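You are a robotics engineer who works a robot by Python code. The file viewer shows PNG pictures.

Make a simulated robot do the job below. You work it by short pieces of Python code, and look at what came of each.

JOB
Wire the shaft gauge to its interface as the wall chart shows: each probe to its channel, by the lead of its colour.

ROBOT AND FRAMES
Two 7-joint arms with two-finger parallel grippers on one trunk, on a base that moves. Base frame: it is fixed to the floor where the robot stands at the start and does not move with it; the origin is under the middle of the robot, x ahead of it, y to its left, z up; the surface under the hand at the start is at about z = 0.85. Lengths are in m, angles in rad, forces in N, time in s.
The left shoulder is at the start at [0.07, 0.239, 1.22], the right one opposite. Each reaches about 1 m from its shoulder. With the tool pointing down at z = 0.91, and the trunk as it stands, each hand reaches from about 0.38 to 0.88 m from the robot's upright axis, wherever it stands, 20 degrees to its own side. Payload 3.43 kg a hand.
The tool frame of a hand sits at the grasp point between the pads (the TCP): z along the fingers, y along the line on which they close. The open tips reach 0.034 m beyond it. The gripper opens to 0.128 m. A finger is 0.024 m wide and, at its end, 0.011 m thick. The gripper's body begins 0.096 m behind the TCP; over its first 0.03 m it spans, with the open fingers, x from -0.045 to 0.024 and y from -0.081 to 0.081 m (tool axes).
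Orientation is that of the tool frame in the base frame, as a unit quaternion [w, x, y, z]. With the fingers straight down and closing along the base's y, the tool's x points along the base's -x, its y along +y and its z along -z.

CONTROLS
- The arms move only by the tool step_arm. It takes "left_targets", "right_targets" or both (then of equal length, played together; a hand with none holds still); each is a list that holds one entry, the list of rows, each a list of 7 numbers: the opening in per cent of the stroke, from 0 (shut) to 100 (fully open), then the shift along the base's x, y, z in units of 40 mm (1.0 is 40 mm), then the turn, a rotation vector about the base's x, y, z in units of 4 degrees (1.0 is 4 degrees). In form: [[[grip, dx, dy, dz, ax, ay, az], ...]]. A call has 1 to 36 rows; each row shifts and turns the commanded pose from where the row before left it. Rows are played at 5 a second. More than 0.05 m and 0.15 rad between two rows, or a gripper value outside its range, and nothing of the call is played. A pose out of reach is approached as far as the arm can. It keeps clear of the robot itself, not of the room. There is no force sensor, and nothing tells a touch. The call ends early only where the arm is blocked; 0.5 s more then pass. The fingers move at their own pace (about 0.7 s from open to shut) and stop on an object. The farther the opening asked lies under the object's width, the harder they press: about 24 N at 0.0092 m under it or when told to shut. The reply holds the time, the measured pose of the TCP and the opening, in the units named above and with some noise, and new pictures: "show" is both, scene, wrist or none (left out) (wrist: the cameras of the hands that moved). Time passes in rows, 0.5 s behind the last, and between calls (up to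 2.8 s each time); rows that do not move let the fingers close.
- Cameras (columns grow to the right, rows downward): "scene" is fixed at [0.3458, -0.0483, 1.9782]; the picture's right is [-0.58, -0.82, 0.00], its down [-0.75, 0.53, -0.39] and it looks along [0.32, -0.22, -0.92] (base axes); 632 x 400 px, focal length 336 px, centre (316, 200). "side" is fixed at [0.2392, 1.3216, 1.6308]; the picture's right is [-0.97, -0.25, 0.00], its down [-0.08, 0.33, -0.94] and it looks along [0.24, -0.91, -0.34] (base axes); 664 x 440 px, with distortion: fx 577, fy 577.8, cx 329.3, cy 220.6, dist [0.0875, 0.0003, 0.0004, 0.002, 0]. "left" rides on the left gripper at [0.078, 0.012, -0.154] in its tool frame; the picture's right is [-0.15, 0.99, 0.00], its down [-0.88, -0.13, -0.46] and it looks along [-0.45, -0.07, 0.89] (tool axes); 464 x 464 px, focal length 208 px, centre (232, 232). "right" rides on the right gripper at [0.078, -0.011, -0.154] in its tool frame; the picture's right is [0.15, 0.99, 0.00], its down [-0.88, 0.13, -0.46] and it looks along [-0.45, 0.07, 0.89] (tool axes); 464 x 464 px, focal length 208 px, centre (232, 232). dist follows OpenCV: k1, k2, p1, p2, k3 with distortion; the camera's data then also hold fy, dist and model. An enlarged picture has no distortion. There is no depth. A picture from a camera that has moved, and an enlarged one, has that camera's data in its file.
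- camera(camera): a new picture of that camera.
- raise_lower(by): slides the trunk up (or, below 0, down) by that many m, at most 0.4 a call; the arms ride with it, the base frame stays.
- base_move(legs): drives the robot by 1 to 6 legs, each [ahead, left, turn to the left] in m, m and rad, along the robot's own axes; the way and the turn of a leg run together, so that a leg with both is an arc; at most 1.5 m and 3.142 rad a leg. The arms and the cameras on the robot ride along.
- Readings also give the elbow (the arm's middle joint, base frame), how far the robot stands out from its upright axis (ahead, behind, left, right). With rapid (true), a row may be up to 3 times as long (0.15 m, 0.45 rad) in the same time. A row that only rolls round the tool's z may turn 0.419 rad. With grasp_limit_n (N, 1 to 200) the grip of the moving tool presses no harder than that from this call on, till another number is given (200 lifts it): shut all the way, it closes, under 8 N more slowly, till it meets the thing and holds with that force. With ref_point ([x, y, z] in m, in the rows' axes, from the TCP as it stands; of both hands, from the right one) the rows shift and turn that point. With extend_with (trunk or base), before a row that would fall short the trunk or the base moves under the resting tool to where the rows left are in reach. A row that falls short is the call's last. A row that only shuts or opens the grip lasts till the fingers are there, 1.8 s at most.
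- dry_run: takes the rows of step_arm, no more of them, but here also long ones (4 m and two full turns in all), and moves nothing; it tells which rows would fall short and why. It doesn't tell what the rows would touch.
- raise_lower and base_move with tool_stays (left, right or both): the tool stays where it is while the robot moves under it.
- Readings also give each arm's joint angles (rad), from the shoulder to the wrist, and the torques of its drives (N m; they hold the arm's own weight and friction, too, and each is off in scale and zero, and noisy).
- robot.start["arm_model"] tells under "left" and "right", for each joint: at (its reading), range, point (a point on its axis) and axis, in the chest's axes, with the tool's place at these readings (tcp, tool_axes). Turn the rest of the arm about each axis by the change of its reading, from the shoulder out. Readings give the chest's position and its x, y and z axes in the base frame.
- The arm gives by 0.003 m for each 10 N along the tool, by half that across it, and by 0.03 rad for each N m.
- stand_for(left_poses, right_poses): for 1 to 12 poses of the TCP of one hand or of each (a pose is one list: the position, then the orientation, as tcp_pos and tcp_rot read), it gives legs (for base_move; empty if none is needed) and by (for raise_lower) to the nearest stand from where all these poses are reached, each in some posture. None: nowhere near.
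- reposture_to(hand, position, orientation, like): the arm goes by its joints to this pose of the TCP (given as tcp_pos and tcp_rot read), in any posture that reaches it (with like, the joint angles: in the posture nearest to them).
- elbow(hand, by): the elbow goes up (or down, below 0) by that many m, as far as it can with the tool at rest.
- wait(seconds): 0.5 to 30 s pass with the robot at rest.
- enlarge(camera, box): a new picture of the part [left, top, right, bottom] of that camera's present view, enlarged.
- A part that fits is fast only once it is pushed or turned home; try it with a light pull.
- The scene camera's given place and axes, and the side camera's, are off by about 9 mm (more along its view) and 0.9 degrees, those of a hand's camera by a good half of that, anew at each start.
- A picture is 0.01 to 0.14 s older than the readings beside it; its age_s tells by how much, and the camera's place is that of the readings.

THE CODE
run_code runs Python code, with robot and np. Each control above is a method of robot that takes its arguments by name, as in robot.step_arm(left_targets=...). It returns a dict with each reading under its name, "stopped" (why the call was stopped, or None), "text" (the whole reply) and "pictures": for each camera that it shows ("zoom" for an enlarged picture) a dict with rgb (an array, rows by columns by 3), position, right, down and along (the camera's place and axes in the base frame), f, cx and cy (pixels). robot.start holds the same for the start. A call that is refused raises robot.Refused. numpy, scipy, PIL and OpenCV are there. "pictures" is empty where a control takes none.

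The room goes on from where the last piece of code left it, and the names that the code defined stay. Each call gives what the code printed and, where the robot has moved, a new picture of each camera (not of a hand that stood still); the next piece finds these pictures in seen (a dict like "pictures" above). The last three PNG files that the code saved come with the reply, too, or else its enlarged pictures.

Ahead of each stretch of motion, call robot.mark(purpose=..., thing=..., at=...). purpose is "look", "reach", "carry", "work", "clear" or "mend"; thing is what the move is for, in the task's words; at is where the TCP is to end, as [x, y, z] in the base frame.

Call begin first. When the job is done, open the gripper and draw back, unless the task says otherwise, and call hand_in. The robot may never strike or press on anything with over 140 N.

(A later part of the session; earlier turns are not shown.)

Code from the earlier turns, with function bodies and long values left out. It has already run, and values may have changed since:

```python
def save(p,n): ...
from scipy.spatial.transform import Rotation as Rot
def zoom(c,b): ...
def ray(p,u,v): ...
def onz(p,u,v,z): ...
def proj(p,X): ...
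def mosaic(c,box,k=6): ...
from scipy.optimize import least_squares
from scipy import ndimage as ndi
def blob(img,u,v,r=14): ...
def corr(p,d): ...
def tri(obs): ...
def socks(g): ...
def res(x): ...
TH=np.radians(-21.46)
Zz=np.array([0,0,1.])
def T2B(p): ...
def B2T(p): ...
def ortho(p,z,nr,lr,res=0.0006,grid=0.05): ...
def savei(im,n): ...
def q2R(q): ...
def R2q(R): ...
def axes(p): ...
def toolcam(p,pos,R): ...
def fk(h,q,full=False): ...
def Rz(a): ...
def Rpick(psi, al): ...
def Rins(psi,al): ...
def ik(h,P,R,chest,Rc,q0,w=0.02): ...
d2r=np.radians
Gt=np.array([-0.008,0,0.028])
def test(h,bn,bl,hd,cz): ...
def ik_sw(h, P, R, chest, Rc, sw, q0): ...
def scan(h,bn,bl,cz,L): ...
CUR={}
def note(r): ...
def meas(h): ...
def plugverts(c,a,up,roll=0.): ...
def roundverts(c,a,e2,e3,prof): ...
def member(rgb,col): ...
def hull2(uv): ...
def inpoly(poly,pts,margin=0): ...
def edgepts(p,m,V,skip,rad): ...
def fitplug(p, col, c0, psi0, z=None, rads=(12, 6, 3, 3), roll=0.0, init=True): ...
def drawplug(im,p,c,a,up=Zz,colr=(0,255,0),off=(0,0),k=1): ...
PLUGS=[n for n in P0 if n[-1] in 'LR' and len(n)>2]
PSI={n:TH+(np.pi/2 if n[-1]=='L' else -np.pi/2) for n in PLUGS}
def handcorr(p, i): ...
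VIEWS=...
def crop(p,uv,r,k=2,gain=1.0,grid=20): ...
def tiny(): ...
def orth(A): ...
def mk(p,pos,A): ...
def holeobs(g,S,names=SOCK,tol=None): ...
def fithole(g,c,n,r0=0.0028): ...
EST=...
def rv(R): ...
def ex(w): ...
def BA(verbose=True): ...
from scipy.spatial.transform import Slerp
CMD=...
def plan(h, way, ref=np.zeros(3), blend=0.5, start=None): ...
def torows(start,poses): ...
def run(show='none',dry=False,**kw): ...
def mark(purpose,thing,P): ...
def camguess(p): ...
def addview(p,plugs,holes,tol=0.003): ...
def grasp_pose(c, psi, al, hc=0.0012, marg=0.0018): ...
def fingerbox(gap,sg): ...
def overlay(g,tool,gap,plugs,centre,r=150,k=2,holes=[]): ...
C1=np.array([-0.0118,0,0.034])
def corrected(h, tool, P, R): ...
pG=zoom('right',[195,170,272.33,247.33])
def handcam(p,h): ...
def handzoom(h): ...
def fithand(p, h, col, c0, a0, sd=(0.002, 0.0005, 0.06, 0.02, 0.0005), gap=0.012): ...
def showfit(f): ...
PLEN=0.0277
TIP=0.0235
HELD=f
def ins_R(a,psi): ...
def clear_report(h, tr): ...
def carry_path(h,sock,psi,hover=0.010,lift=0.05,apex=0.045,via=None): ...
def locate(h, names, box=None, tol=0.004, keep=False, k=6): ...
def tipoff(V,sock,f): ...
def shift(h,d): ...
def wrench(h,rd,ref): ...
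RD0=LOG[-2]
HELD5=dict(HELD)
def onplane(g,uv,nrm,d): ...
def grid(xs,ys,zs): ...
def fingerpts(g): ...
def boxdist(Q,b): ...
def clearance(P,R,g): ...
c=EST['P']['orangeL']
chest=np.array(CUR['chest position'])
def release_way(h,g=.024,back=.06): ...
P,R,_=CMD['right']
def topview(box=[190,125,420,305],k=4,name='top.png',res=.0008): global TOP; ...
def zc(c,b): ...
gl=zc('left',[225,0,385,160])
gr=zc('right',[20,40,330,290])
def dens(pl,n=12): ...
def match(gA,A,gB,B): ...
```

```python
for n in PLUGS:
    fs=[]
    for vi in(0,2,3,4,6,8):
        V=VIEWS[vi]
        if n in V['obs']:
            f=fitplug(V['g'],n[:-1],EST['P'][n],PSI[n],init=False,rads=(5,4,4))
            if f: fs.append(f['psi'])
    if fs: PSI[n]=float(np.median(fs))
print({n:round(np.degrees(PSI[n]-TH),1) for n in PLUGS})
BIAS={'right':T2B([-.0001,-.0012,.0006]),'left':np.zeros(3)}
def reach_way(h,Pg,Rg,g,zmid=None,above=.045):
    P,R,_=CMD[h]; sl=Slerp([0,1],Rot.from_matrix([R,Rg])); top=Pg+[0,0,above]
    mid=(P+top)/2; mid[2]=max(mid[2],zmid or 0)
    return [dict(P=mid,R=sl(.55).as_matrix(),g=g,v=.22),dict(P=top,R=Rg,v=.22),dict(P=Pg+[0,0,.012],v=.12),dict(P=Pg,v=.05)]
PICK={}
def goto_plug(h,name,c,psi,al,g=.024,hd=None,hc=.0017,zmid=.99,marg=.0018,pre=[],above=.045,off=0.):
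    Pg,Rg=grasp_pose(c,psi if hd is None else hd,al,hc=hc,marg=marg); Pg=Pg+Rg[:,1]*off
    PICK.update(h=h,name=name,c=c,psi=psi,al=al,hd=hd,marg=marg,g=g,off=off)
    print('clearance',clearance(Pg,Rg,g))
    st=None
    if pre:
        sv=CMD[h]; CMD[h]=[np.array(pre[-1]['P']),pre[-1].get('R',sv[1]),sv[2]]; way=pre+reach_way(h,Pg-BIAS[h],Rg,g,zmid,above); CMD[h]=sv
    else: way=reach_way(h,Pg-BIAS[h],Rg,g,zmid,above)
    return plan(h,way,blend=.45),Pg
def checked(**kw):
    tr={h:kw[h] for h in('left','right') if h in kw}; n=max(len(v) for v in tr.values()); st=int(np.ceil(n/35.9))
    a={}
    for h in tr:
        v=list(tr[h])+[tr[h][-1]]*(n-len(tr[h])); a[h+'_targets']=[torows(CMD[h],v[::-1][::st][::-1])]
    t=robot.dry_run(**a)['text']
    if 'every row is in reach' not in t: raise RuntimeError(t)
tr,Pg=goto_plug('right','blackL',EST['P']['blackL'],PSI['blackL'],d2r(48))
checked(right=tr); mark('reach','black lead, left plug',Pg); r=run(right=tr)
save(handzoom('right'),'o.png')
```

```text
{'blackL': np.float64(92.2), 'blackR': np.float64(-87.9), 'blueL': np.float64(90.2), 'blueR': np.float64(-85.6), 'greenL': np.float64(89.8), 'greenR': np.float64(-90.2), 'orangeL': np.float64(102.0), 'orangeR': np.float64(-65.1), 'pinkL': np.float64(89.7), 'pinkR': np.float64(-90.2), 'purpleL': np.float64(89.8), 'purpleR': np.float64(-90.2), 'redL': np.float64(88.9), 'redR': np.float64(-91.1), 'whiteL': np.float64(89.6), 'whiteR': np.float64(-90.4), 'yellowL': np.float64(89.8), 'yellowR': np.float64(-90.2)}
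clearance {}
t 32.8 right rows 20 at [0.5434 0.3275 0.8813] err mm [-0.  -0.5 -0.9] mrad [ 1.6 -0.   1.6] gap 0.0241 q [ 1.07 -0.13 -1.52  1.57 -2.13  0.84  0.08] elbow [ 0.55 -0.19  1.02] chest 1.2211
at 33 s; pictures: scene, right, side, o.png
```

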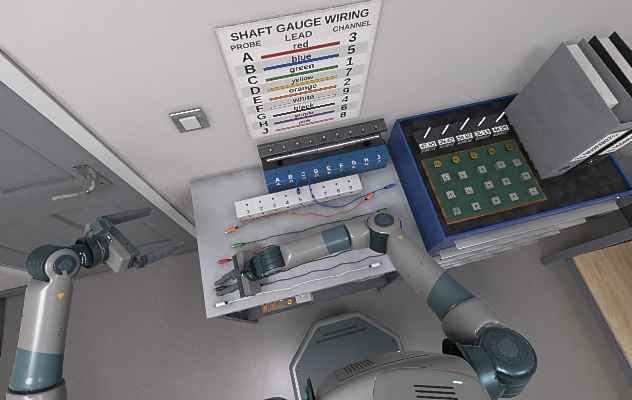

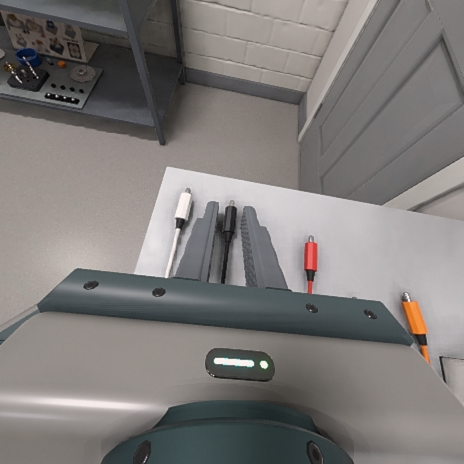

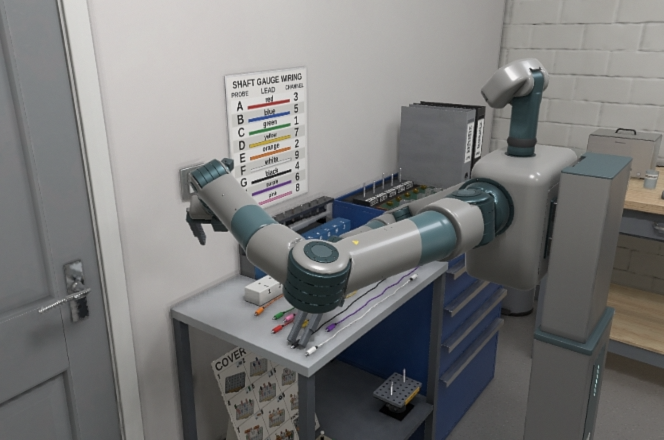

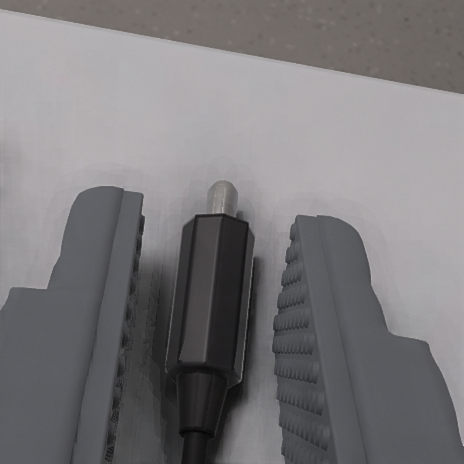

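```python
STILL=set(PLUGS)-{'blueL','blueR'}
def window(h,uv):
    w=464/6; l=min(max(uv[0]-w/2,0),464-w); t=min(max(uv[1]-w/2,0),464-w); p=zoom(h,[l,t,l+w,t+w]); p['cam']=h; return p
def locate2(h,plugs,holes=''):
    p0=robot.camera(camera=h)['pictures'][h]; p0['cam']=h; g0=camguess(p0); X=EST['X'][h]; R0=axes(g0)@X[1].T; t0=g0['position']-R0@X[0]
    ob=[]
    for n in list(plugs)+list(holes):
        W=EST['P'][n] if n in plugs else EST['S'][n]; uv=proj(g0,W)
        if (W-g0['position'])@g0['along']<.05 or not(20<uv[0]<444 and 20<uv[1]<255+.12*uv[0]): continue
        p=window(h,uv); g=mk(p,g0['position'],axes(g0))
        if n in plugs:
            f=fitplug(g,n[:-1],W,PSI[n],rads=(10,6,4,4),init=False)
            if f and f['rms']<1. and f['n']>35 and np.linalg.norm(f['c']-W)<.004: ob.append((n,p,W,f['uv'],1.2))
        else:
            ho=holeobs(g,EST['S'],[n],.004)
            if ho: ob.append((n,p,W,ho[n][0],.5))
    def cam(p,x): R=ex(x[3:])@R0; return mk(p,t0+x[:3]+R@X[0],R@X[1])
    s=least_squares(lambda x:np.concatenate([(proj(cam(p,x),W)-uv)/sd for n,p,W,uv,sd in ob]+[x[:3]/.0007,x[3:]/.0012]),np.zeros(6),loss='soft_l1',x_scale=.001); x=s.x
    tool=(t0+x[:3],ex(x[3:])@R0)
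    print('marks',[o[0] for o in ob],'res',np.round(np.abs(s.fun[:-6]).max(),1) if ob else '-','shift',np.round(B2T(x[:3])*1e3,1),np.round(B2T(x[3:])*1e3,1),'tool-cmd',np.round(B2T(tool[0]-CMD[h][0])*1e3,1))
    return tool
def toolview(p,h,tool): X=EST['X'][h]; return mk(p,tool[0]+tool[1]@X[0],tool[1]@X[1])
def at_plug(holes='',z=None,init=False):
    h=PICK['h']; name=PICK['name']; STILL.discard(name)
    tool=locate2(h,[n for n in STILL if n[:5] not in('white','black')],holes)
    p=handzoom(h); g=toolview(p,h,tool); f=fitplug(g,name[:-1],PICK['c'],PICK['psi'],z=z,rads=(12,7,4,4),init=init)
    print('plug vs plan',np.round(B2T(f['c']-PICK['c'])*1e3,1),'%.1f deg'%np.degrees(f['psi']-PICK['psi']),'rms %.2f'%f['rms'],f['n'])
    Pg,Rg=grasp_pose(f['c'],PICK['psi'] if PICK['hd'] is None else PICK['hd'],PICK['al'],marg=PICK['marg']); d=Pg-tool[0]
    print('to go',np.round(B2T(d)*1e3,1)); PICK.update(tool=tool,fit=f,d=d)
    savei(overlay(g,tool,CUR[h+'_finger_gap']+.001,[(f['c'],f['a'],Zz)],f['c'],150,1.5),'o.png')
at_plug()
```

```text
marks ['redL'] res 0.2 shift [ 0.6 -1.   0. ] [-0.  -0.  -0.1] tool-cmd [-0.2 -1.1 -0.4]
plug vs plan [0.2 0.5 0. ] 0.3 deg rms 1.50 111
to go [0.3 0.4 0.5]
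at 33 s; pictures: o.png
```

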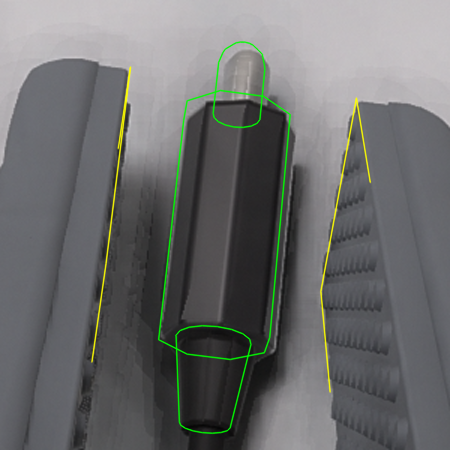

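```python
def edge_s(p,h,c,a,up,s0,rng=.004,hgt=.006,wid=.0016):
    g=handcam(p,h); s=np.arange(s0-rng,s0+rng,.00004); ey=np.cross(up,a)
    W=c+up*hgt+s[:,None,None]*a+np.linspace(-wid,wid,9)[None,:,None]*ey; q=proj(g,W)-.5
    pr=np.stack([ndi.map_coordinates(p['rgb'][...,k].astype(float),[q[...,1],q[...,0]],order=1).mean(1) for k in range(3)],1)
    gr=np.linalg.norm(ndi.gaussian_filter1d(pr,4,axis=0,order=1),axis=1); b=gr.argmax(); return s[b],gr[b]*4
def grip(move=None,holes='',zc=None):
    h=PICK['h']; P,R,_=CMD[h]; tr=[]
    if move is not None: P=P+move; tr=[[P,R,PICK['g']]]
    run(**{h:tr+[[P,R,0.]]})
    inhand(holes,zc,move)
def inhand(holes='',zc=None,move=None):
    global HELD
    h=PICK['h']; t1=PICK['tool']; t2=locate2(h,[n for n in STILL if n[:5] not in('white','black')],holes)
    pt=(t1[0]+(0 if move is None else move)+t2[0])/2; Rt=t2[1]
    up=Rt.T@Zz; up[1]=0; up/=np.linalg.norm(up); a=np.cross([0,1.,0],up); a*=np.sign(a[2])
    c=Rt.T@(PICK['fit']['c']-pt); c[1]=0
    p=handzoom(h); s1,g1=edge_s(p,h,c,a,up,PLEN/2); s2,g2=edge_s(p,h,c,a,up,-PLEN/2,.003)
    print('front %.2f (%.0f) rear %.2f (%.0f) len %.2f'%((s1-PLEN/2)*1e3,g1,(s2+PLEN/2)*1e3,g2,(s1-s2)*1e3))
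    c=c+a*((s2+PLEN/2) if PICK['name'].startswith('white') else (s1-PLEN/2))
    HELD=dict(c=c,a=a,up=up,pic=p,h=h,name=PICK['name'])
    print('in hand',np.round(c*1e3,1),'pitch %.1f'%np.degrees(np.arctan2(a[2],a[0])),'C2 margin %.1f'%((PLEN/2-(np.array([.0117,0,.034])-c)@a)*1e3),'axis over C1 %.1f'%((c-C1)@up*1e3))
    savei(overlay(handcam(p,h),(np.zeros(3),np.eye(3)),.0127,[(c,a,up)],c,140,1.5),'o.png')
print('blue check',edge_s(pG,'right',HELD5['c'],HELD5['a'],HELD5['up'],PLEN/2),edge_s(pG,'right',HELD5['c'],HELD5['a'],HELD5['up'],-PLEN/2), 'axis over C1',(HELD5['c']-C1)@HELD5['up'])
mark('reach','black lead, left plug',CMD['right'][0]); grip()
```

```text
blue check (np.float64(0.01013), np.float64(1.0071101830744527)) (np.float64(-0.01017000000000031), np.float64(16.22714976422339)) axis over C1 -0.004986662760128454
t 33.4 right rows 1 at [0.5433 0.3277 0.8811] err mm [-0.2 -0.4 -1.1] mrad [-0.4  0.3  3.6] gap 0.0117 q [ 1.07 -0.13 -1.52  1.57 -2.13  0.84  0.08] elbow [ 0.55 -0.19  1.02] chest 1.2211
marks ['redL'] res 0.2 shift [ 0.6 -1.1  0. ] [-0.  -0.  -0.1] tool-cmd [-0.4 -1.1 -0.7]
front -0.68 (43) rear -1.68 (5) len 28.70
in hand [-5.4  0.  33. ] pitch 48.1 C2 margin 1.6 axis over C1 5.4
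at 34 s; pictures: scene, right, side, o.png
```

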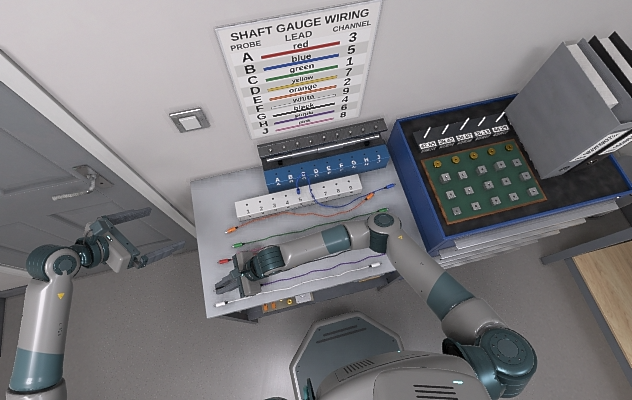

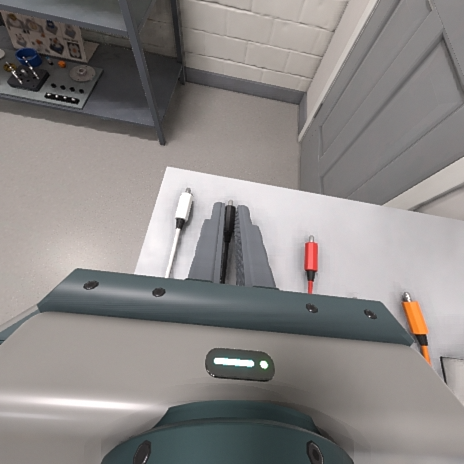

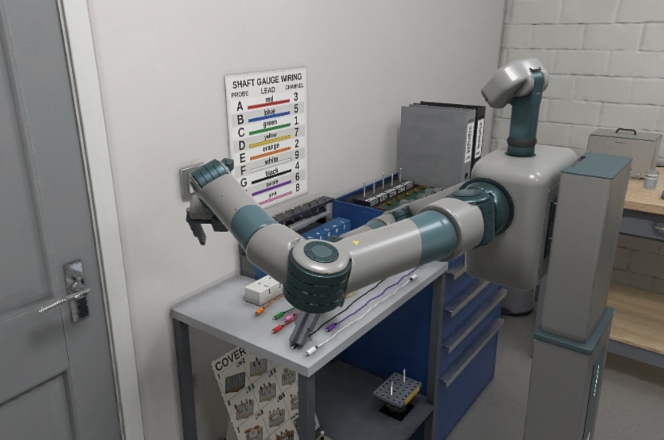

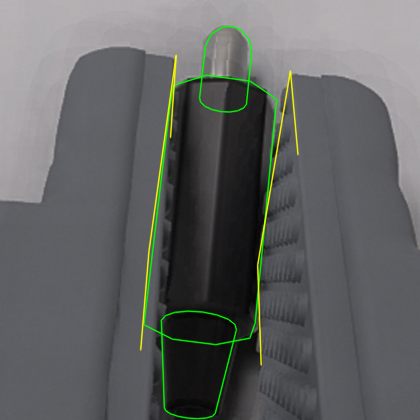

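```python
def carry(h,sock,psi,via,hover=.008,apex=.04,bias=(0,0,0)):
    tip=HELD['c']+HELD['a']*TIP; P,R,_=CMD[h]; t0=P+R@tip; Ri=ins_R(HELD['a'],psi); S=EST['S'][sock]+T2B(bias)
    sl=Slerp([0,1],Rot.from_matrix([R,Ri]))
    way=[dict(P=t0+[0,0,.015],v=.1)]+[dict(P=T2B(v[:3]),R=sl(v[3]).as_matrix()) for v in via]
    way+=[dict(P=S+[0,0,apex],R=sl(.95).as_matrix(),v=.16),dict(P=S+[0,0,hover],R=Ri,v=.08)]
    tr=plan(h,way,ref=tip); m={}
    for p,R,g in tr:
        for k,v in clearance(p,R,.012).items(): m[k]=np.minimum(m.get(k,v),v)
    print('min clearance',m); return tr
def at_socket(h,sock,names=None,keep=False):
    global RD0,FREE
    RD0=dict(CUR); p=handzoom(h); c,a,up=HELD['c'],HELD['a'],HELD['up']
    s1,g1=edge_s(p,h,c,a,up,PLEN/2,.003); s2,g2=edge_s(p,h,c,a,up,-PLEN/2,.003); r2,_=edge_s(HELD['pic'],h,c,a,up,-PLEN/2,.003); r1,_=edge_s(HELD['pic'],h,c,a,up,PLEN/2,.003)
    print('slip front %.2f (%.0f) rear %.2f (%.0f)'%((s1-r1)*1e3,g1,(s2-r2)*1e3,g2))
    V=locate(h,names or ('123456789' if sock.isdigit() else 'ABCDEFGHJ'),keep=keep); d=tipoff(V,sock,HELD); pt,Rt=V['tool']; FREE=pt-CMD[h][0]
    im=overlay(toolview(p,h,V['tool']),None,0,[(pt+Rt@c,Rt@a,Rt@up)],pt+Rt@(c+a*.01),200,1.2,holes=[EST['S'][sock]]); savei(im,'o.png')
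    HELD.update(d=d,sock=sock); return V
tr=carry('right','4',0.,[(.555,.31,.93,.12),(.60,.19,.985,.45),(.72,.09,.97,.78)],bias=(.001,0,0))
checked(right=tr); mark('carry','black lead, plug to channel 4',tr[-1][0]); r=run(right=tr)
V=at_socket('right','4',keep=True)
```

```text
min clearance {'white': array([ 19.1, 128. ]), 'blue': array([ 34.3, 153. ])}
t 38.2 right rows 21 at [0.7682 0.0693 0.9472] err mm [-0.8 -0.5  0.3] mrad [-1.1 -2.2  1.2] gap 0.0116 q [ 1.7  -0.02 -1.99  1.7  -2.26  1.32 -1.19] elbow [ 0.61 -0.24  1.27] chest 1.2248
slip front 0.12 (38) rear 0.96 (20)
holes 123468 px 0.12 max 0.2 shift [-0.7  0.8 -0.8] [-0.2  0.1 -0.7] tool-cmd [-1.8  0.5  0.2]
tip - socket (n,l,z) mm [-0.77  0.36  8.19] lean deg [ 0.  -0.1]
at 38 s; pictures: scene, right, side, o.png
```

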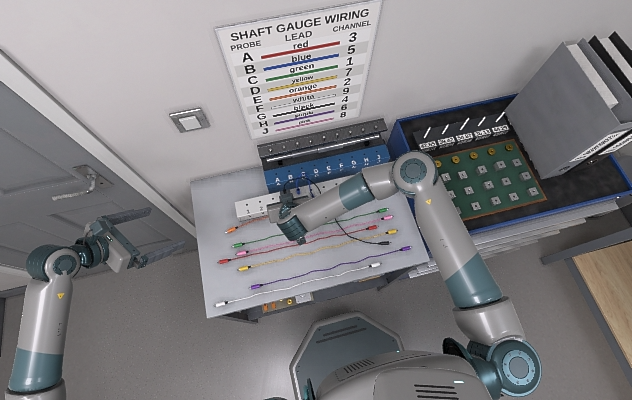

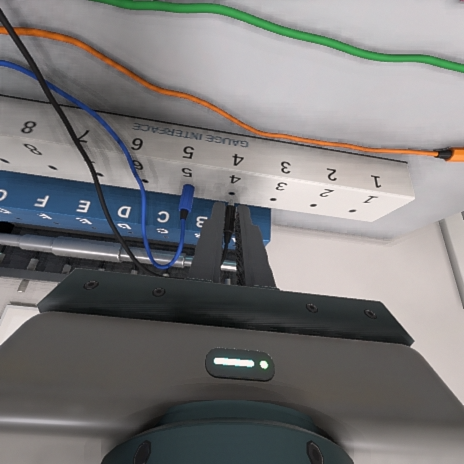

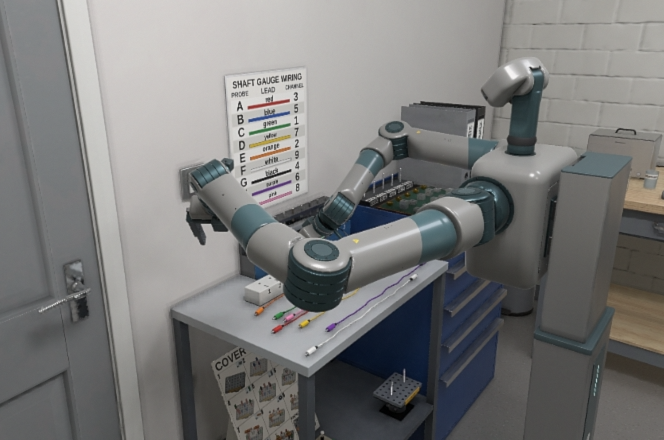

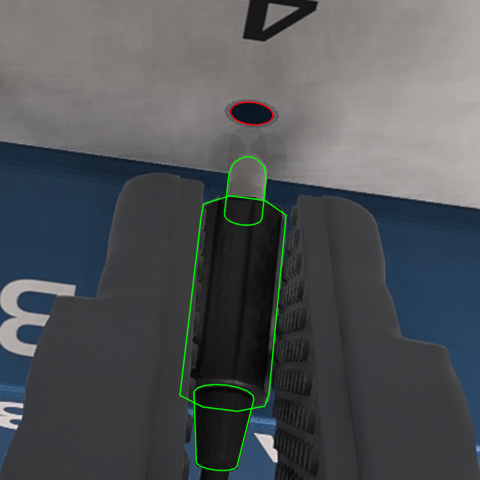

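```python
def insert(h,what,over=.0078,aim=(.0003,-.0001),pull=.0016):
    d=HELD['d']; P,R,_=CMD[h]; sock=HELD['sock']
    hd=R[:,2]*[1,1,0]; hd/=np.linalg.norm(hd)
    P1=P+T2B([aim[0]-d[0],aim[1]-d[1],0])+Zz*(-d[2]+.002); Ps=P1+Zz*(-.002-.0101); P3=Ps-Zz*over+hd*over*.17; P4=Ps+Zz*pull
    mark('work',what,Ps)
    tr=plan(h,[dict(P=P1,v=.025),dict(P=P1-Zz*.006,v=.022),dict(P=P3,v=.025),dict(P=P3,t=.45),dict(P=P4,v=.03)],blend=.2)
    r=run(**{h:tr}); seatcheck(h)
def seatcheck(h):
    sock=HELD['sock']; c,a,up=HELD['c'],HELD['a'],HELD['up']; p=handzoom(h)
    s1,g1=edge_s(p,h,c,a,up,PLEN/2,.003); s2,g2=edge_s(p,h,c,a,up,-PLEN/2,.003); r2,_=edge_s(HELD['pic'],h,c,a,up,-PLEN/2,.003); r1,_=edge_s(HELD['pic'],h,c,a,up,PLEN/2,.003)
    print('slip front %.2f (%.0f) rear %.2f (%.0f)'%((s1-r1)*1e3,g1,(s2-r2)*1e3,g2),'force',wrench(h,CUR,RD0))
    V=locate(h,[n for n in('123456789' if sock.isdigit() else 'ABCDEFGHJ') if n!=sock and n not in DONE])
    tool=V['tool'] if V else locate2(h,[])
    V=V or dict(tool=tool); d=tipoff(V,sock,HELD); pt,Rt=tool
    print('lag vs free mm',np.round(B2T(pt-CMD[h][0]-FREE)*1e3,1))
    savei(np.hstack([overlay(toolview(p,h,tool),None,0,[(pt+Rt@c,Rt@a,Rt@up)],pt+Rt@c,140,1.3,holes=[EST['S'][sock]]),overlay(toolview(p,h,tool),None,0,[],pt+Rt@c,140,1.3)]),'o.png')
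DONE={'5'}
insert('right','black lead, press plug into channel 4 and pull lightly')
```

```text
t 40.7 right rows 11 at [0.7696 0.0699 0.929 ] err mm [-0.5  0.6 -1.2] mrad [-0.7 -4.   1.3] gap 0.0116 q [ 1.67 -0.02 -2.01  1.69 -2.28  1.31 -1.18] elbow [ 0.61 -0.23  1.25] chest 1.2245
slip front 0.08 (19) rear 0.48 (20) force [ 0.2 -0.9  0.2]
holes 12368 px 0.12 max 0.2 shift [-1.1  0.1 -0.4] [-0.7  0.1 -0. ] tool-cmd [-1.7  0.4 -1.1]
tip - socket (n,l,z) mm [ 0.46 -0.08 -9.76] lean deg [ 0.1 -0.1]
lag vs free mm [ 0.1 -0.  -1.3]
at 41 s; pictures: scene, right, side, o.png
```

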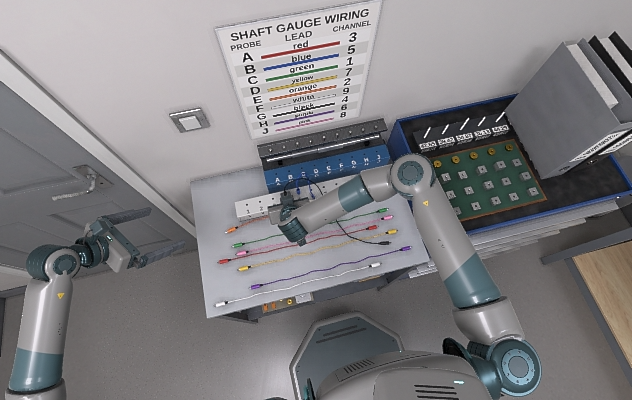

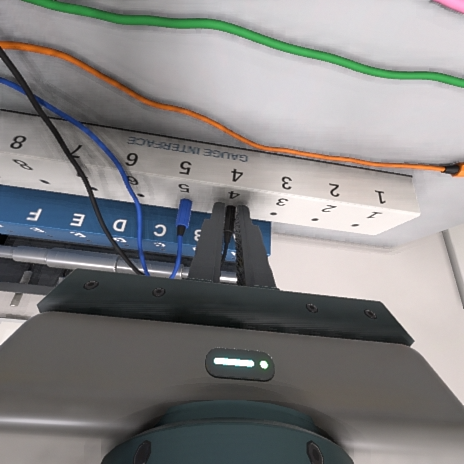

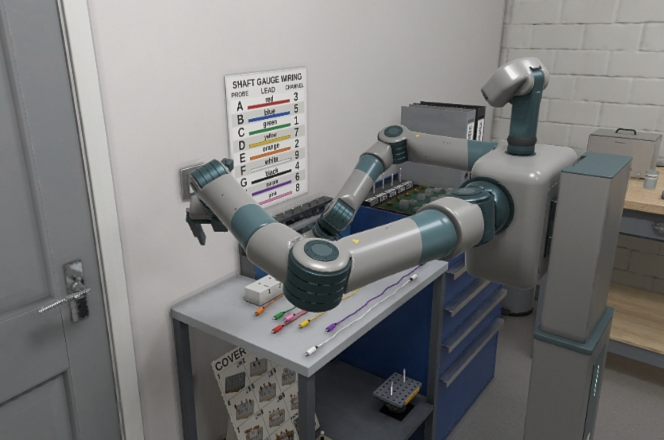

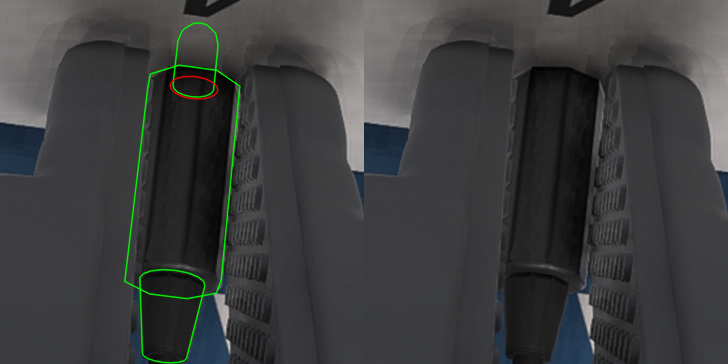

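```python
DONE.add('4'); STILL-={'blackR'}
def release_then(h,tr_fn,what,nextwhat,back=.05):
    # one flowing move: let go, draw back along the fingers, go on to the next plug
    CMD[h][2]=0.012; pre=release_way(h,back=back); tr,Pg=tr_fn(pre); checked(**{h:tr})
    mark('reach',nextwhat,Pg); return run(**{h:tr})
r=release_then('right',lambda pre:goto_plug('right','redL',EST['P']['redL'],PSI['redL'],d2r(48),pre=pre),'black lead','red lead, left plug')
at_plug('12')
save(zoom('left',[225,0,445,220]),'l.png')
```

```text
clearance {}
t 46.2 right rows 24 at [0.6284 0.3029 0.8826] err mm [-0.3  0.2  0.4] mrad [-2.2  1.2  2.4] gap 0.0241 q [ 1.09 -0.09 -1.46  1.43 -1.99  0.81 -0.11] elbow [ 0.56 -0.21  1.04] chest 1.2249
marks ['orangeL'] res 0.3 shift [ 0.1 -1.8 -0.3] [-0.   0.1 -0.2] tool-cmd [-1.1 -1.6  0.3]
plug vs plan [-0.5 -0.3  0. ] -0.2 deg rms 0.82 121
to go [ 0.5  0.1 -0.2]
at 46 s; pictures: scene, right, side, o.png, l.png
```

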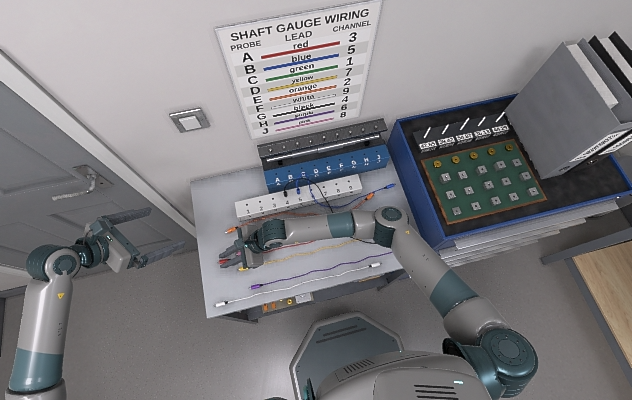

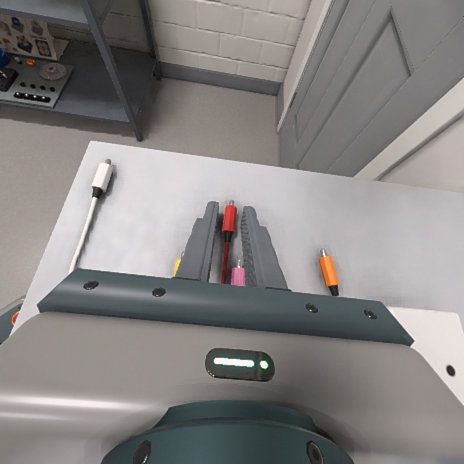

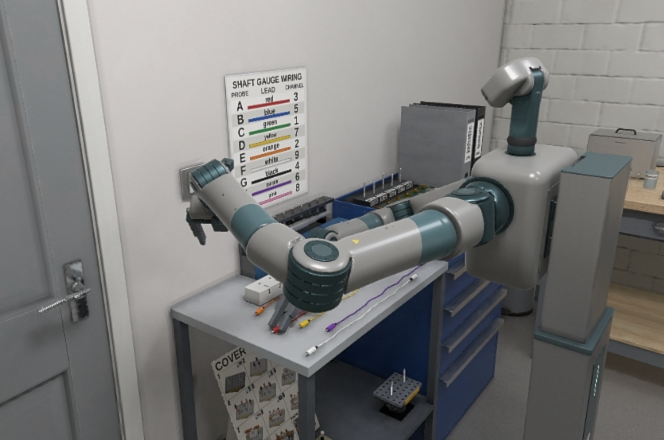

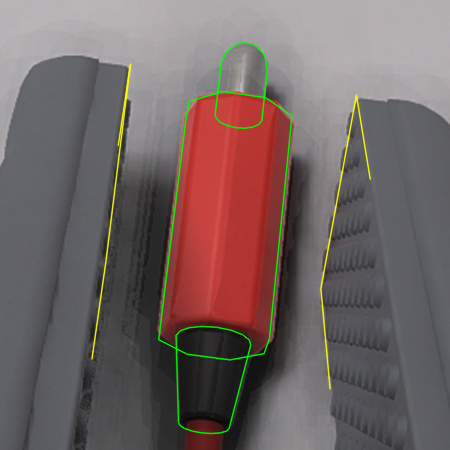

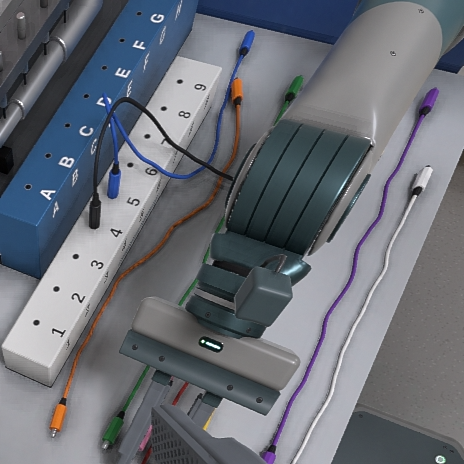

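```python
grip()
tr=carry('right','3',0.,[(.635,.30,.925,.12),(.665,.21,.975,.45),(.74,.135,.965,.78)],bias=(.0018,-.0004,0))
checked(right=tr); mark('carry','red lead, plug to channel 3',tr[-1][0]); r=run(right=tr)
V=at_socket('right','3',names='1236789')
```

```text
t 46.7 right rows 1 at [0.6285 0.3031 0.8822] err mm [-0.2  0.4 -0. ] mrad [-3.3 -0.3  1.8] gap 0.0114 q [ 1.09 -0.09 -1.46  1.43 -1.98  0.81 -0.11] elbow [ 0.56 -0.21  1.03] chest 1.2249
marks ['greenL', 'orangeL'] res 0.6 shift [ 0.1 -1.9 -0.4] [-0.   0.1  0. ] tool-cmd [-1.1 -1.5 -0.3]
front 0.36 (29) rear -0.72 (19) len 28.78
in hand [-5.2  0.  33.9] pitch 47.9 C2 margin 2.5 axis over C1 4.9
min clearance {'white': array([ 19.9, 128. ]), 'blue': array([ 33.9, 154. ])}
t 51.1 right rows 20 at [0.7678 0.1146 0.9481] err mm [-1.7 -0.6  0.4] mrad [-0.4  0.8 -0.6] gap 0.0114 q [ 1.68 -0.11 -1.98  1.59 -2.22  1.32 -1.22] elbow [ 0.6  -0.2   1.26] chest 1.2249
slip front -0.04 (28) rear -0.08 (42)
holes 12367 px 0.08 max 0.1 shift [-0.9 -0.  -0.5] [ 0.4  0.1 -0.5] tool-cmd [-2.1 -0.6  0.2]
tip - socket (n,l,z) mm [-0.44 -1.02  8.09] lean deg [-0.1 -0. ]
at 51 s; pictures: scene, right, side, o.png
```

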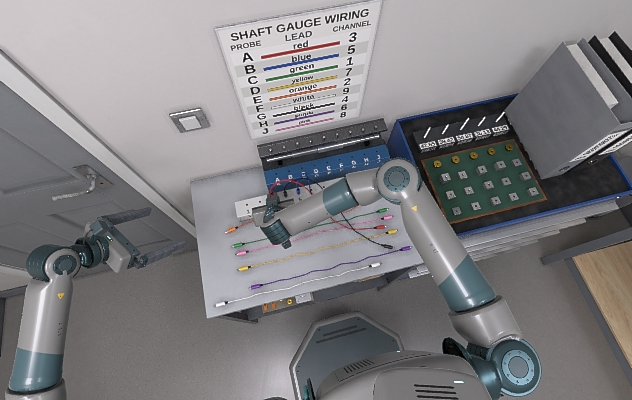

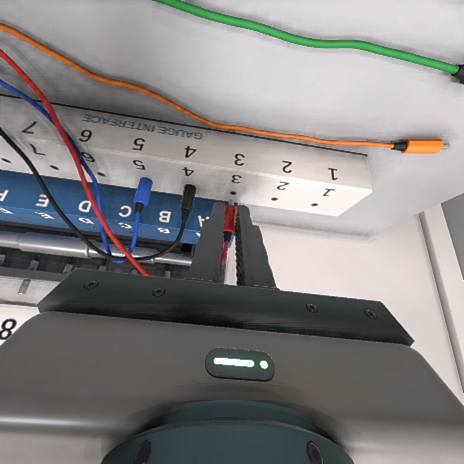

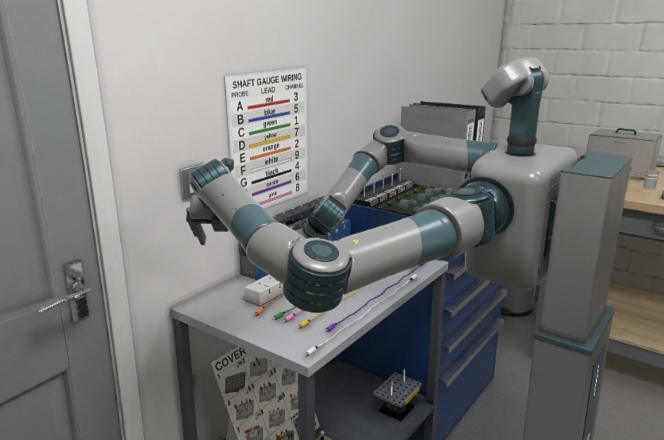

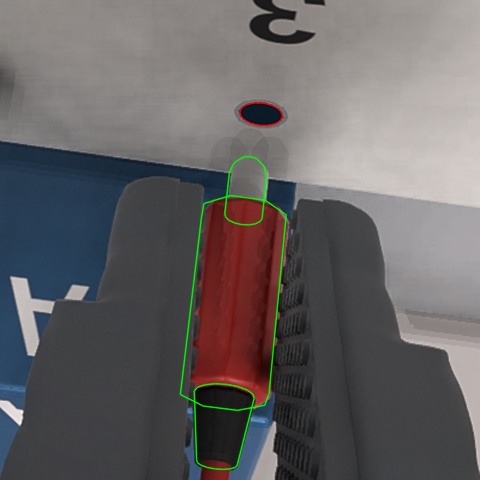

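```python
insert('right','red lead, press plug into channel 3 and pull lightly')
topview(); save(zoom('left',[225,0,445,220]),'l.png')
```

```text
t 53.6 right rows 11 at [0.77   0.115  0.9298] err mm [-0.2 -1.2 -1.3] mrad [-1.9 -1.4 -1.2] gap 0.0114 q [ 1.66 -0.12 -2.    1.57 -2.25  1.31 -1.2 ] elbow [ 0.6  -0.19  1.25] chest 1.2246
slip front -0.04 (16) rear -0.16 (40) force [-0.2  0.5 -1.4]
holes 1267 px 0.09 max 0.2 shift [-1.7  0.9 -0.6] [-0.2  0.1 -0.5] tool-cmd [-2.  -0.5 -1.7]
tip - socket (n,l,z) mm [  0.58  -0.12 -10.25] lean deg [-0.  -0.1]
lag vs free mm [ 0.2  0.1 -1.8]
at 54 s; pictures: scene, right, side, o.png, top.png, l.png
```

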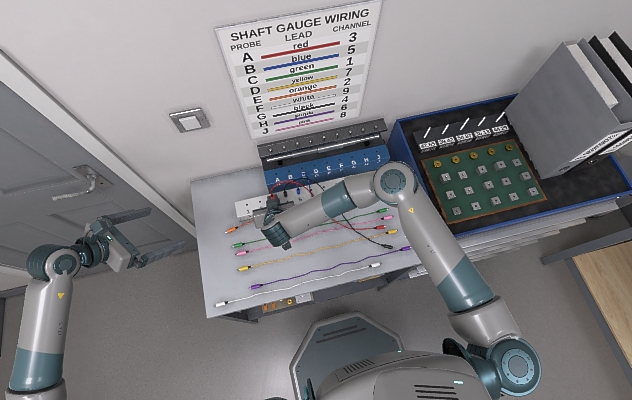

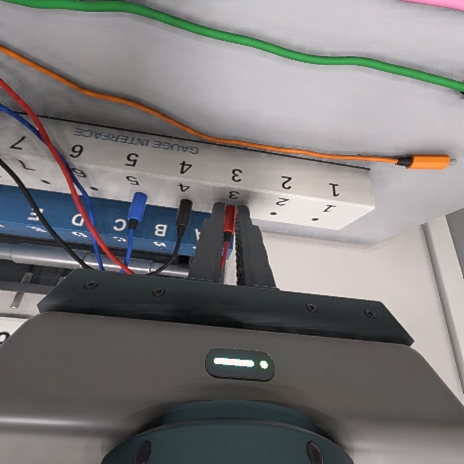

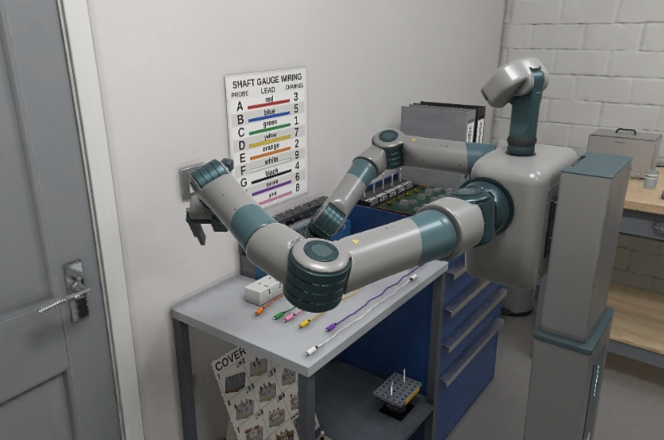

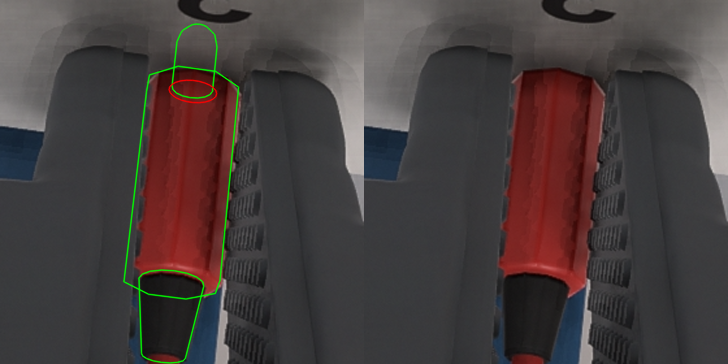

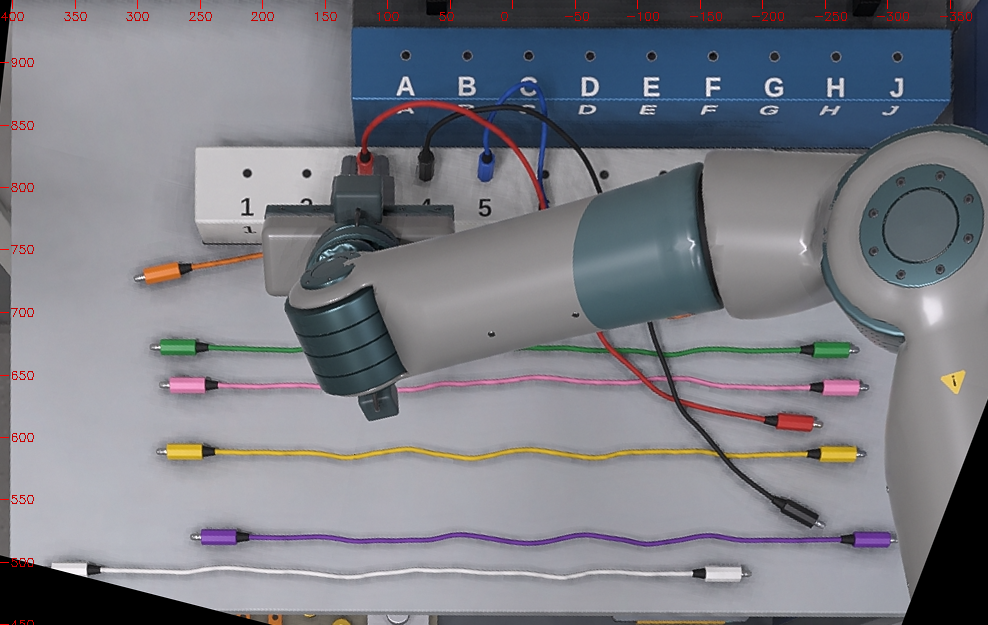

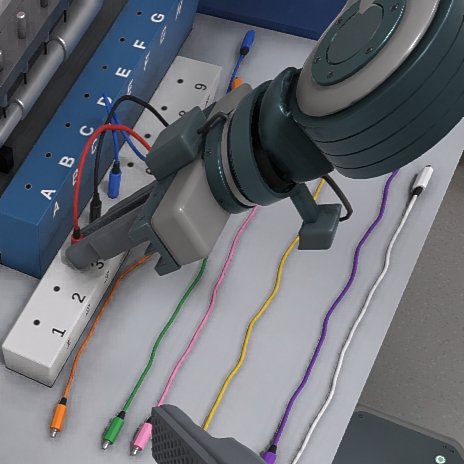

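```python
DONE.add('3'); STILL-={'redR'}
BIAS['right']=T2B([-.0003,-.0013,.0003])
def f_(pre):
    tr,Pg=goto_plug('right','orangeL',EST['P']['orangeL'],PSI['orangeL'],d2r(32),g=.021,hd=PSI['orangeL']+d2r(1.5),hc=.0013,marg=.0014,pre=pre,above=.06,zmid=1.0)
    print([min([min(v) for v in clearance(p,R,g).values()]+[99]) for p,R,g in tr]); return tr,Pg
CMD['right'][2]=.012; tr,Pg=f_(release_way('right',back=.05)); checked(right=tr)
mark('reach','orange lead, left plug',Pg); r=run(right=tr)
at_plug('12')
```

```text
clearance {'white': (np.float64(4.5), 49)}
[np.float64(3.2), np.float64(3.4), np.float64(10.8), np.float64(26.2), np.float64(39.3), 99, 99, 99, 99, 99, 99, 99, 99, 99, 99, np.float64(33.4), np.float64(30.3), np.float64(27.9), np.float64(18.5), np.float64(9.3), np.float64(6.4), np.float64(5.5)]
t 58.6 right rows 22 at [0.7343 0.265  0.8846] err mm [-1.  -1.  -1.1] mrad [6.2 0.6 4.8] gap 0.0212 q [ 1.28 -0.25 -1.42  0.83 -1.52  1.13 -0.84] elbow [ 0.57 -0.14  1.11] chest 1.2249
marks ['pinkL', 'greenL', 'yellowL'] res 1.0 shift [-0.2 -0.4  0.3] [-0.   0.1 -0. ] tool-cmd [-0.6 -1.  -0.5]
plug vs plan [-0.3 -0.3  0. ] -0.2 deg rms 0.54 124
to go [-0.  -0.6  0.7]
at 59 s; pictures: scene, right, side, o.png
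```

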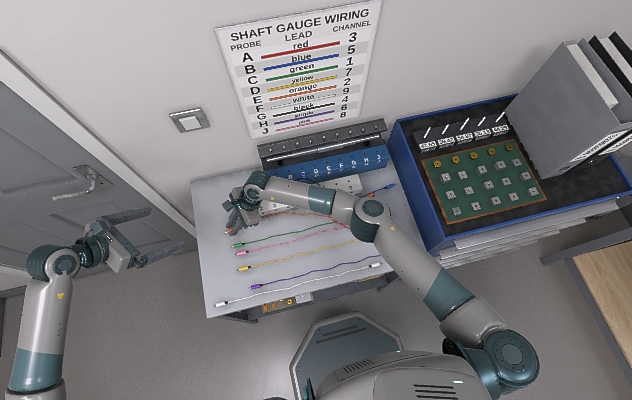

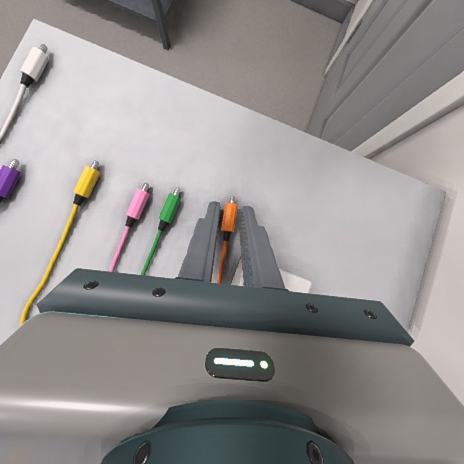

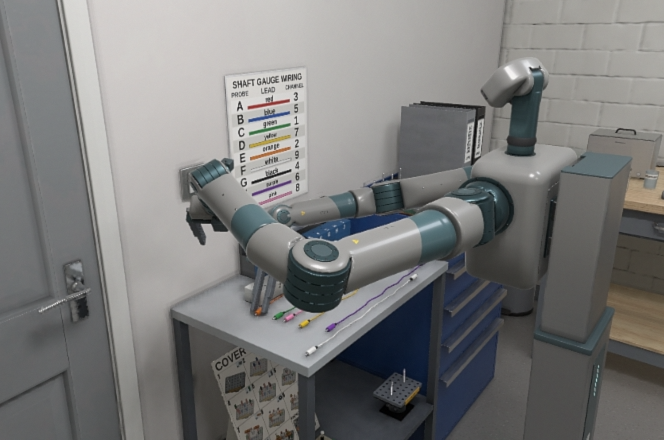

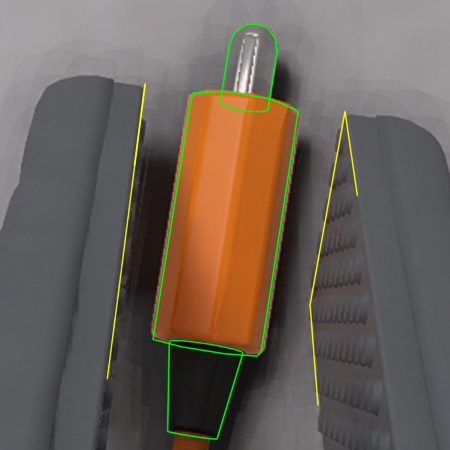

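```python
grip(move=T2B([0,-.0005,.0003]))
tr=carry('right','2',d2r(3),[(.722,.29,.925,.1),(.735,.225,.965,.5),(.77,.175,.955,.8)],bias=(.0018,0,0))
checked(right=tr); mark('carry','orange lead, plug to channel 2',tr[-1][0]); r=run(right=tr)
V=at_socket('right','2',names='12679',)
```

```text
t 59.5 right rows 2 at [0.7343 0.2646 0.885 ] err mm [-1. -1. -1.] mrad [6.2 0.6 4.8] gap 0.0117 q [ 1.28 -0.25 -1.42  0.83 -1.52  1.13 -0.84] elbow [ 0.57 -0.14  1.11] chest 1.2249
marks ['pinkL', 'greenL', 'yellowL'] res 1.0 shift [-0.2 -0.4  0.3] [-0.   0.1  0. ] tool-cmd [-0.7 -0.9 -0.4]
front 0.12 (34) rear -0.36 (33) len 28.18
in hand [-2.8  0.  33.7] pitch 32.4 C2 margin 1.5 axis over C1 5.1
min clearance {'white': array([ 6.5, 53. ]), 'blue': array([ 38.5, 157. ])}
t 64.0 right rows 20 at [0.7645 0.1592 0.9423] err mm [-1.8 -0.8  0.6] mrad [-5.2  2.3  1.1] gap 0.0117 q [ 1.68 -0.26 -2.12  1.57 -2.46  1.38 -1.01] elbow [ 0.59 -0.14  1.25] chest 1.2253
slip front -0.04 (23) rear -0.04 (63)
holes 126 px 0.06 max 0.1 shift [-0.9 -0.2 -1. ] [ 0.4  0.1 -0.7] tool-cmd [-2.3 -0.9 -0.6]
tip - socket (n,l,z) mm [-0.67 -1.07  7.29] lean deg [-0.2 -0.3]
at 64 s; pictures: scene, right, side, o.png
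```

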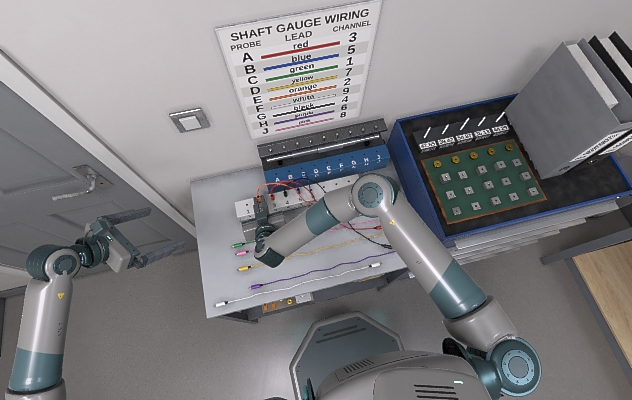

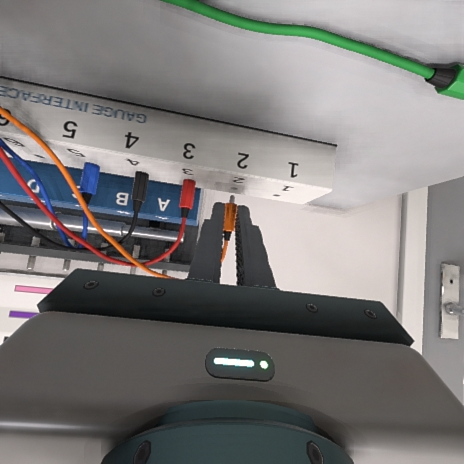

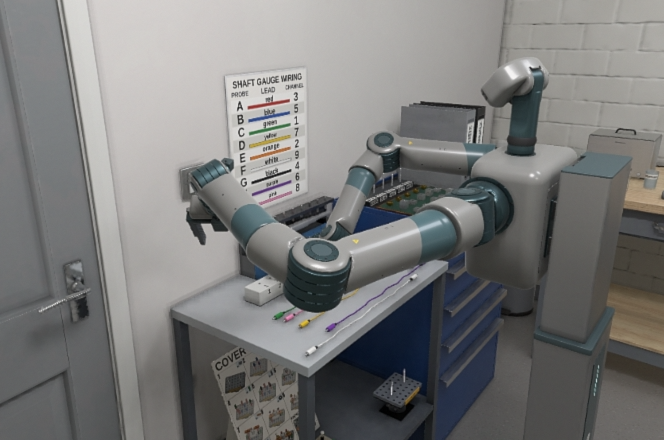

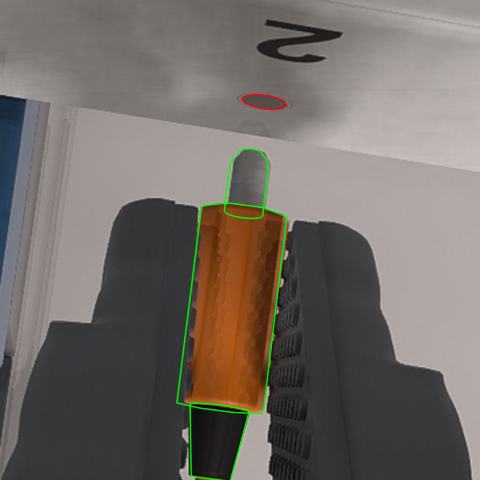

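```python
insert('right','orange lead, press plug into channel 2 and pull lightly',over=.0072,aim=(.0004,-.0001))
```

```text
t 66.2 right rows 10 at [0.7666 0.1606 0.9243] err mm [-0.8 -0.5 -1.6] mrad [-5.   2.3 -3.3] gap 0.0116 q [ 1.65 -0.27 -2.14  1.54 -2.48  1.37 -1.  ] elbow [ 0.59 -0.13  1.24] chest 1.225
slip front -0.12 (16) rear -0.20 (69) force [0.7 0.8 1.4]
holes 16 px 0.02 max 0.0 shift [-1.3 -0.4 -0.8] [ 0.5  0.1 -0.3] tool-cmd [-2.1 -0.8 -1.9]
tip - socket (n,l,z) mm [ 0.53 -0.09 -9.87] lean deg [-0.3 -0.3]
lag vs free mm [ 0.2  0.1 -1.3]
at 66 s; pictures: scene, right, side, o.png
```

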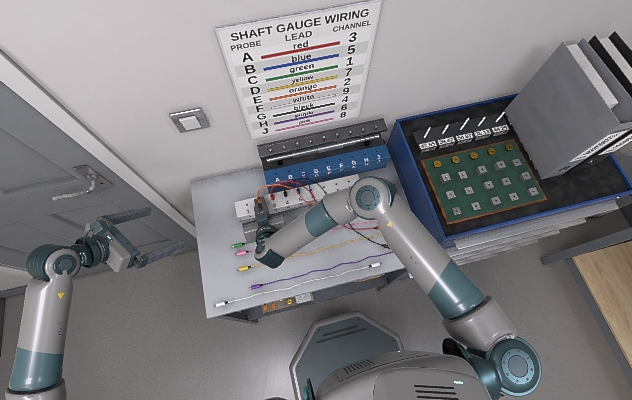

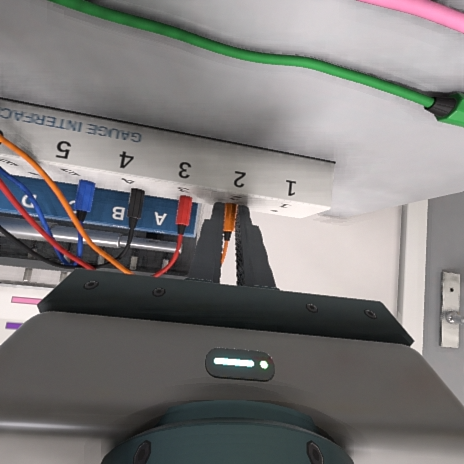

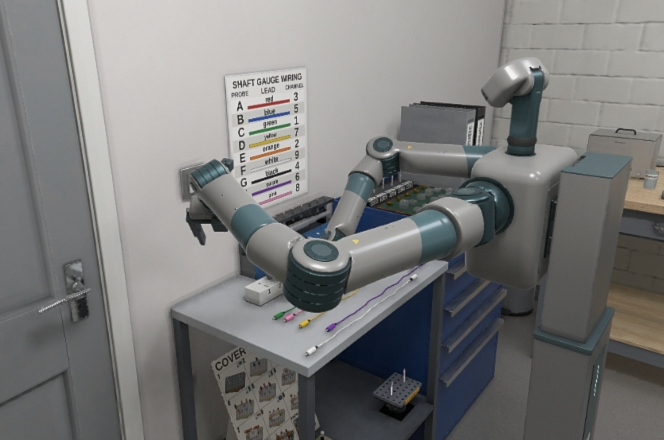

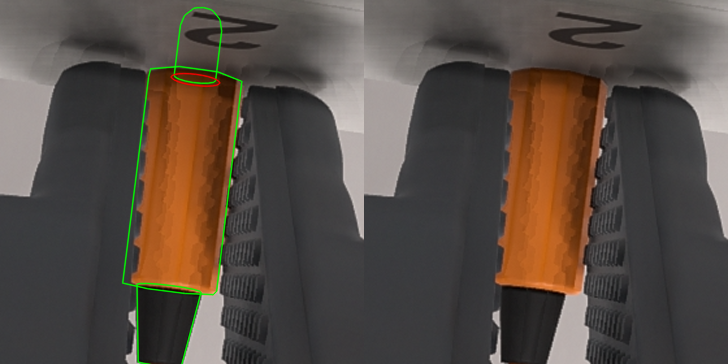

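```python
DONE.add('2'); STILL-={'orangeR'}
BIAS['right']=T2B([-.0005,-.0012,-.0001])
r=release_then('right',lambda pre:goto_plug('right','greenL',EST['P']['greenL'],PSI['greenL'],d2r(46),g=.021,hc=.0013,off=.0008,pre=pre,zmid=.98),'orange lead','green lead, left plug',back=.06)
at_plug('1')
```

```text
clearance {'white': (np.float64(55.2), 24)}
t 72.1 right rows 26 at [0.6742 0.2457 0.8819] err mm [ 0.8 -2.1 -1. ] mrad [ 3.1 -1.5  8.4] gap 0.0222 q [ 1.07  0.   -1.35  1.41 -1.88  0.91 -0.31] elbow [ 0.56 -0.24  1.03] chest 1.2253
marks ['pinkL', 'purpleL', 'yellowL', '1'] res 0.8 shift [-0.4 -0.3  0.4] [-0.1 -0.5  0.4] tool-cmd [-0.1 -2.2  0. ]
plug vs plan [-0.8  0.5  0. ] -0.1 deg rms 0.55 115
to go [-1.9  1.5 -0.2]
at 72 s; pictures: scene, right, side, o.png
```

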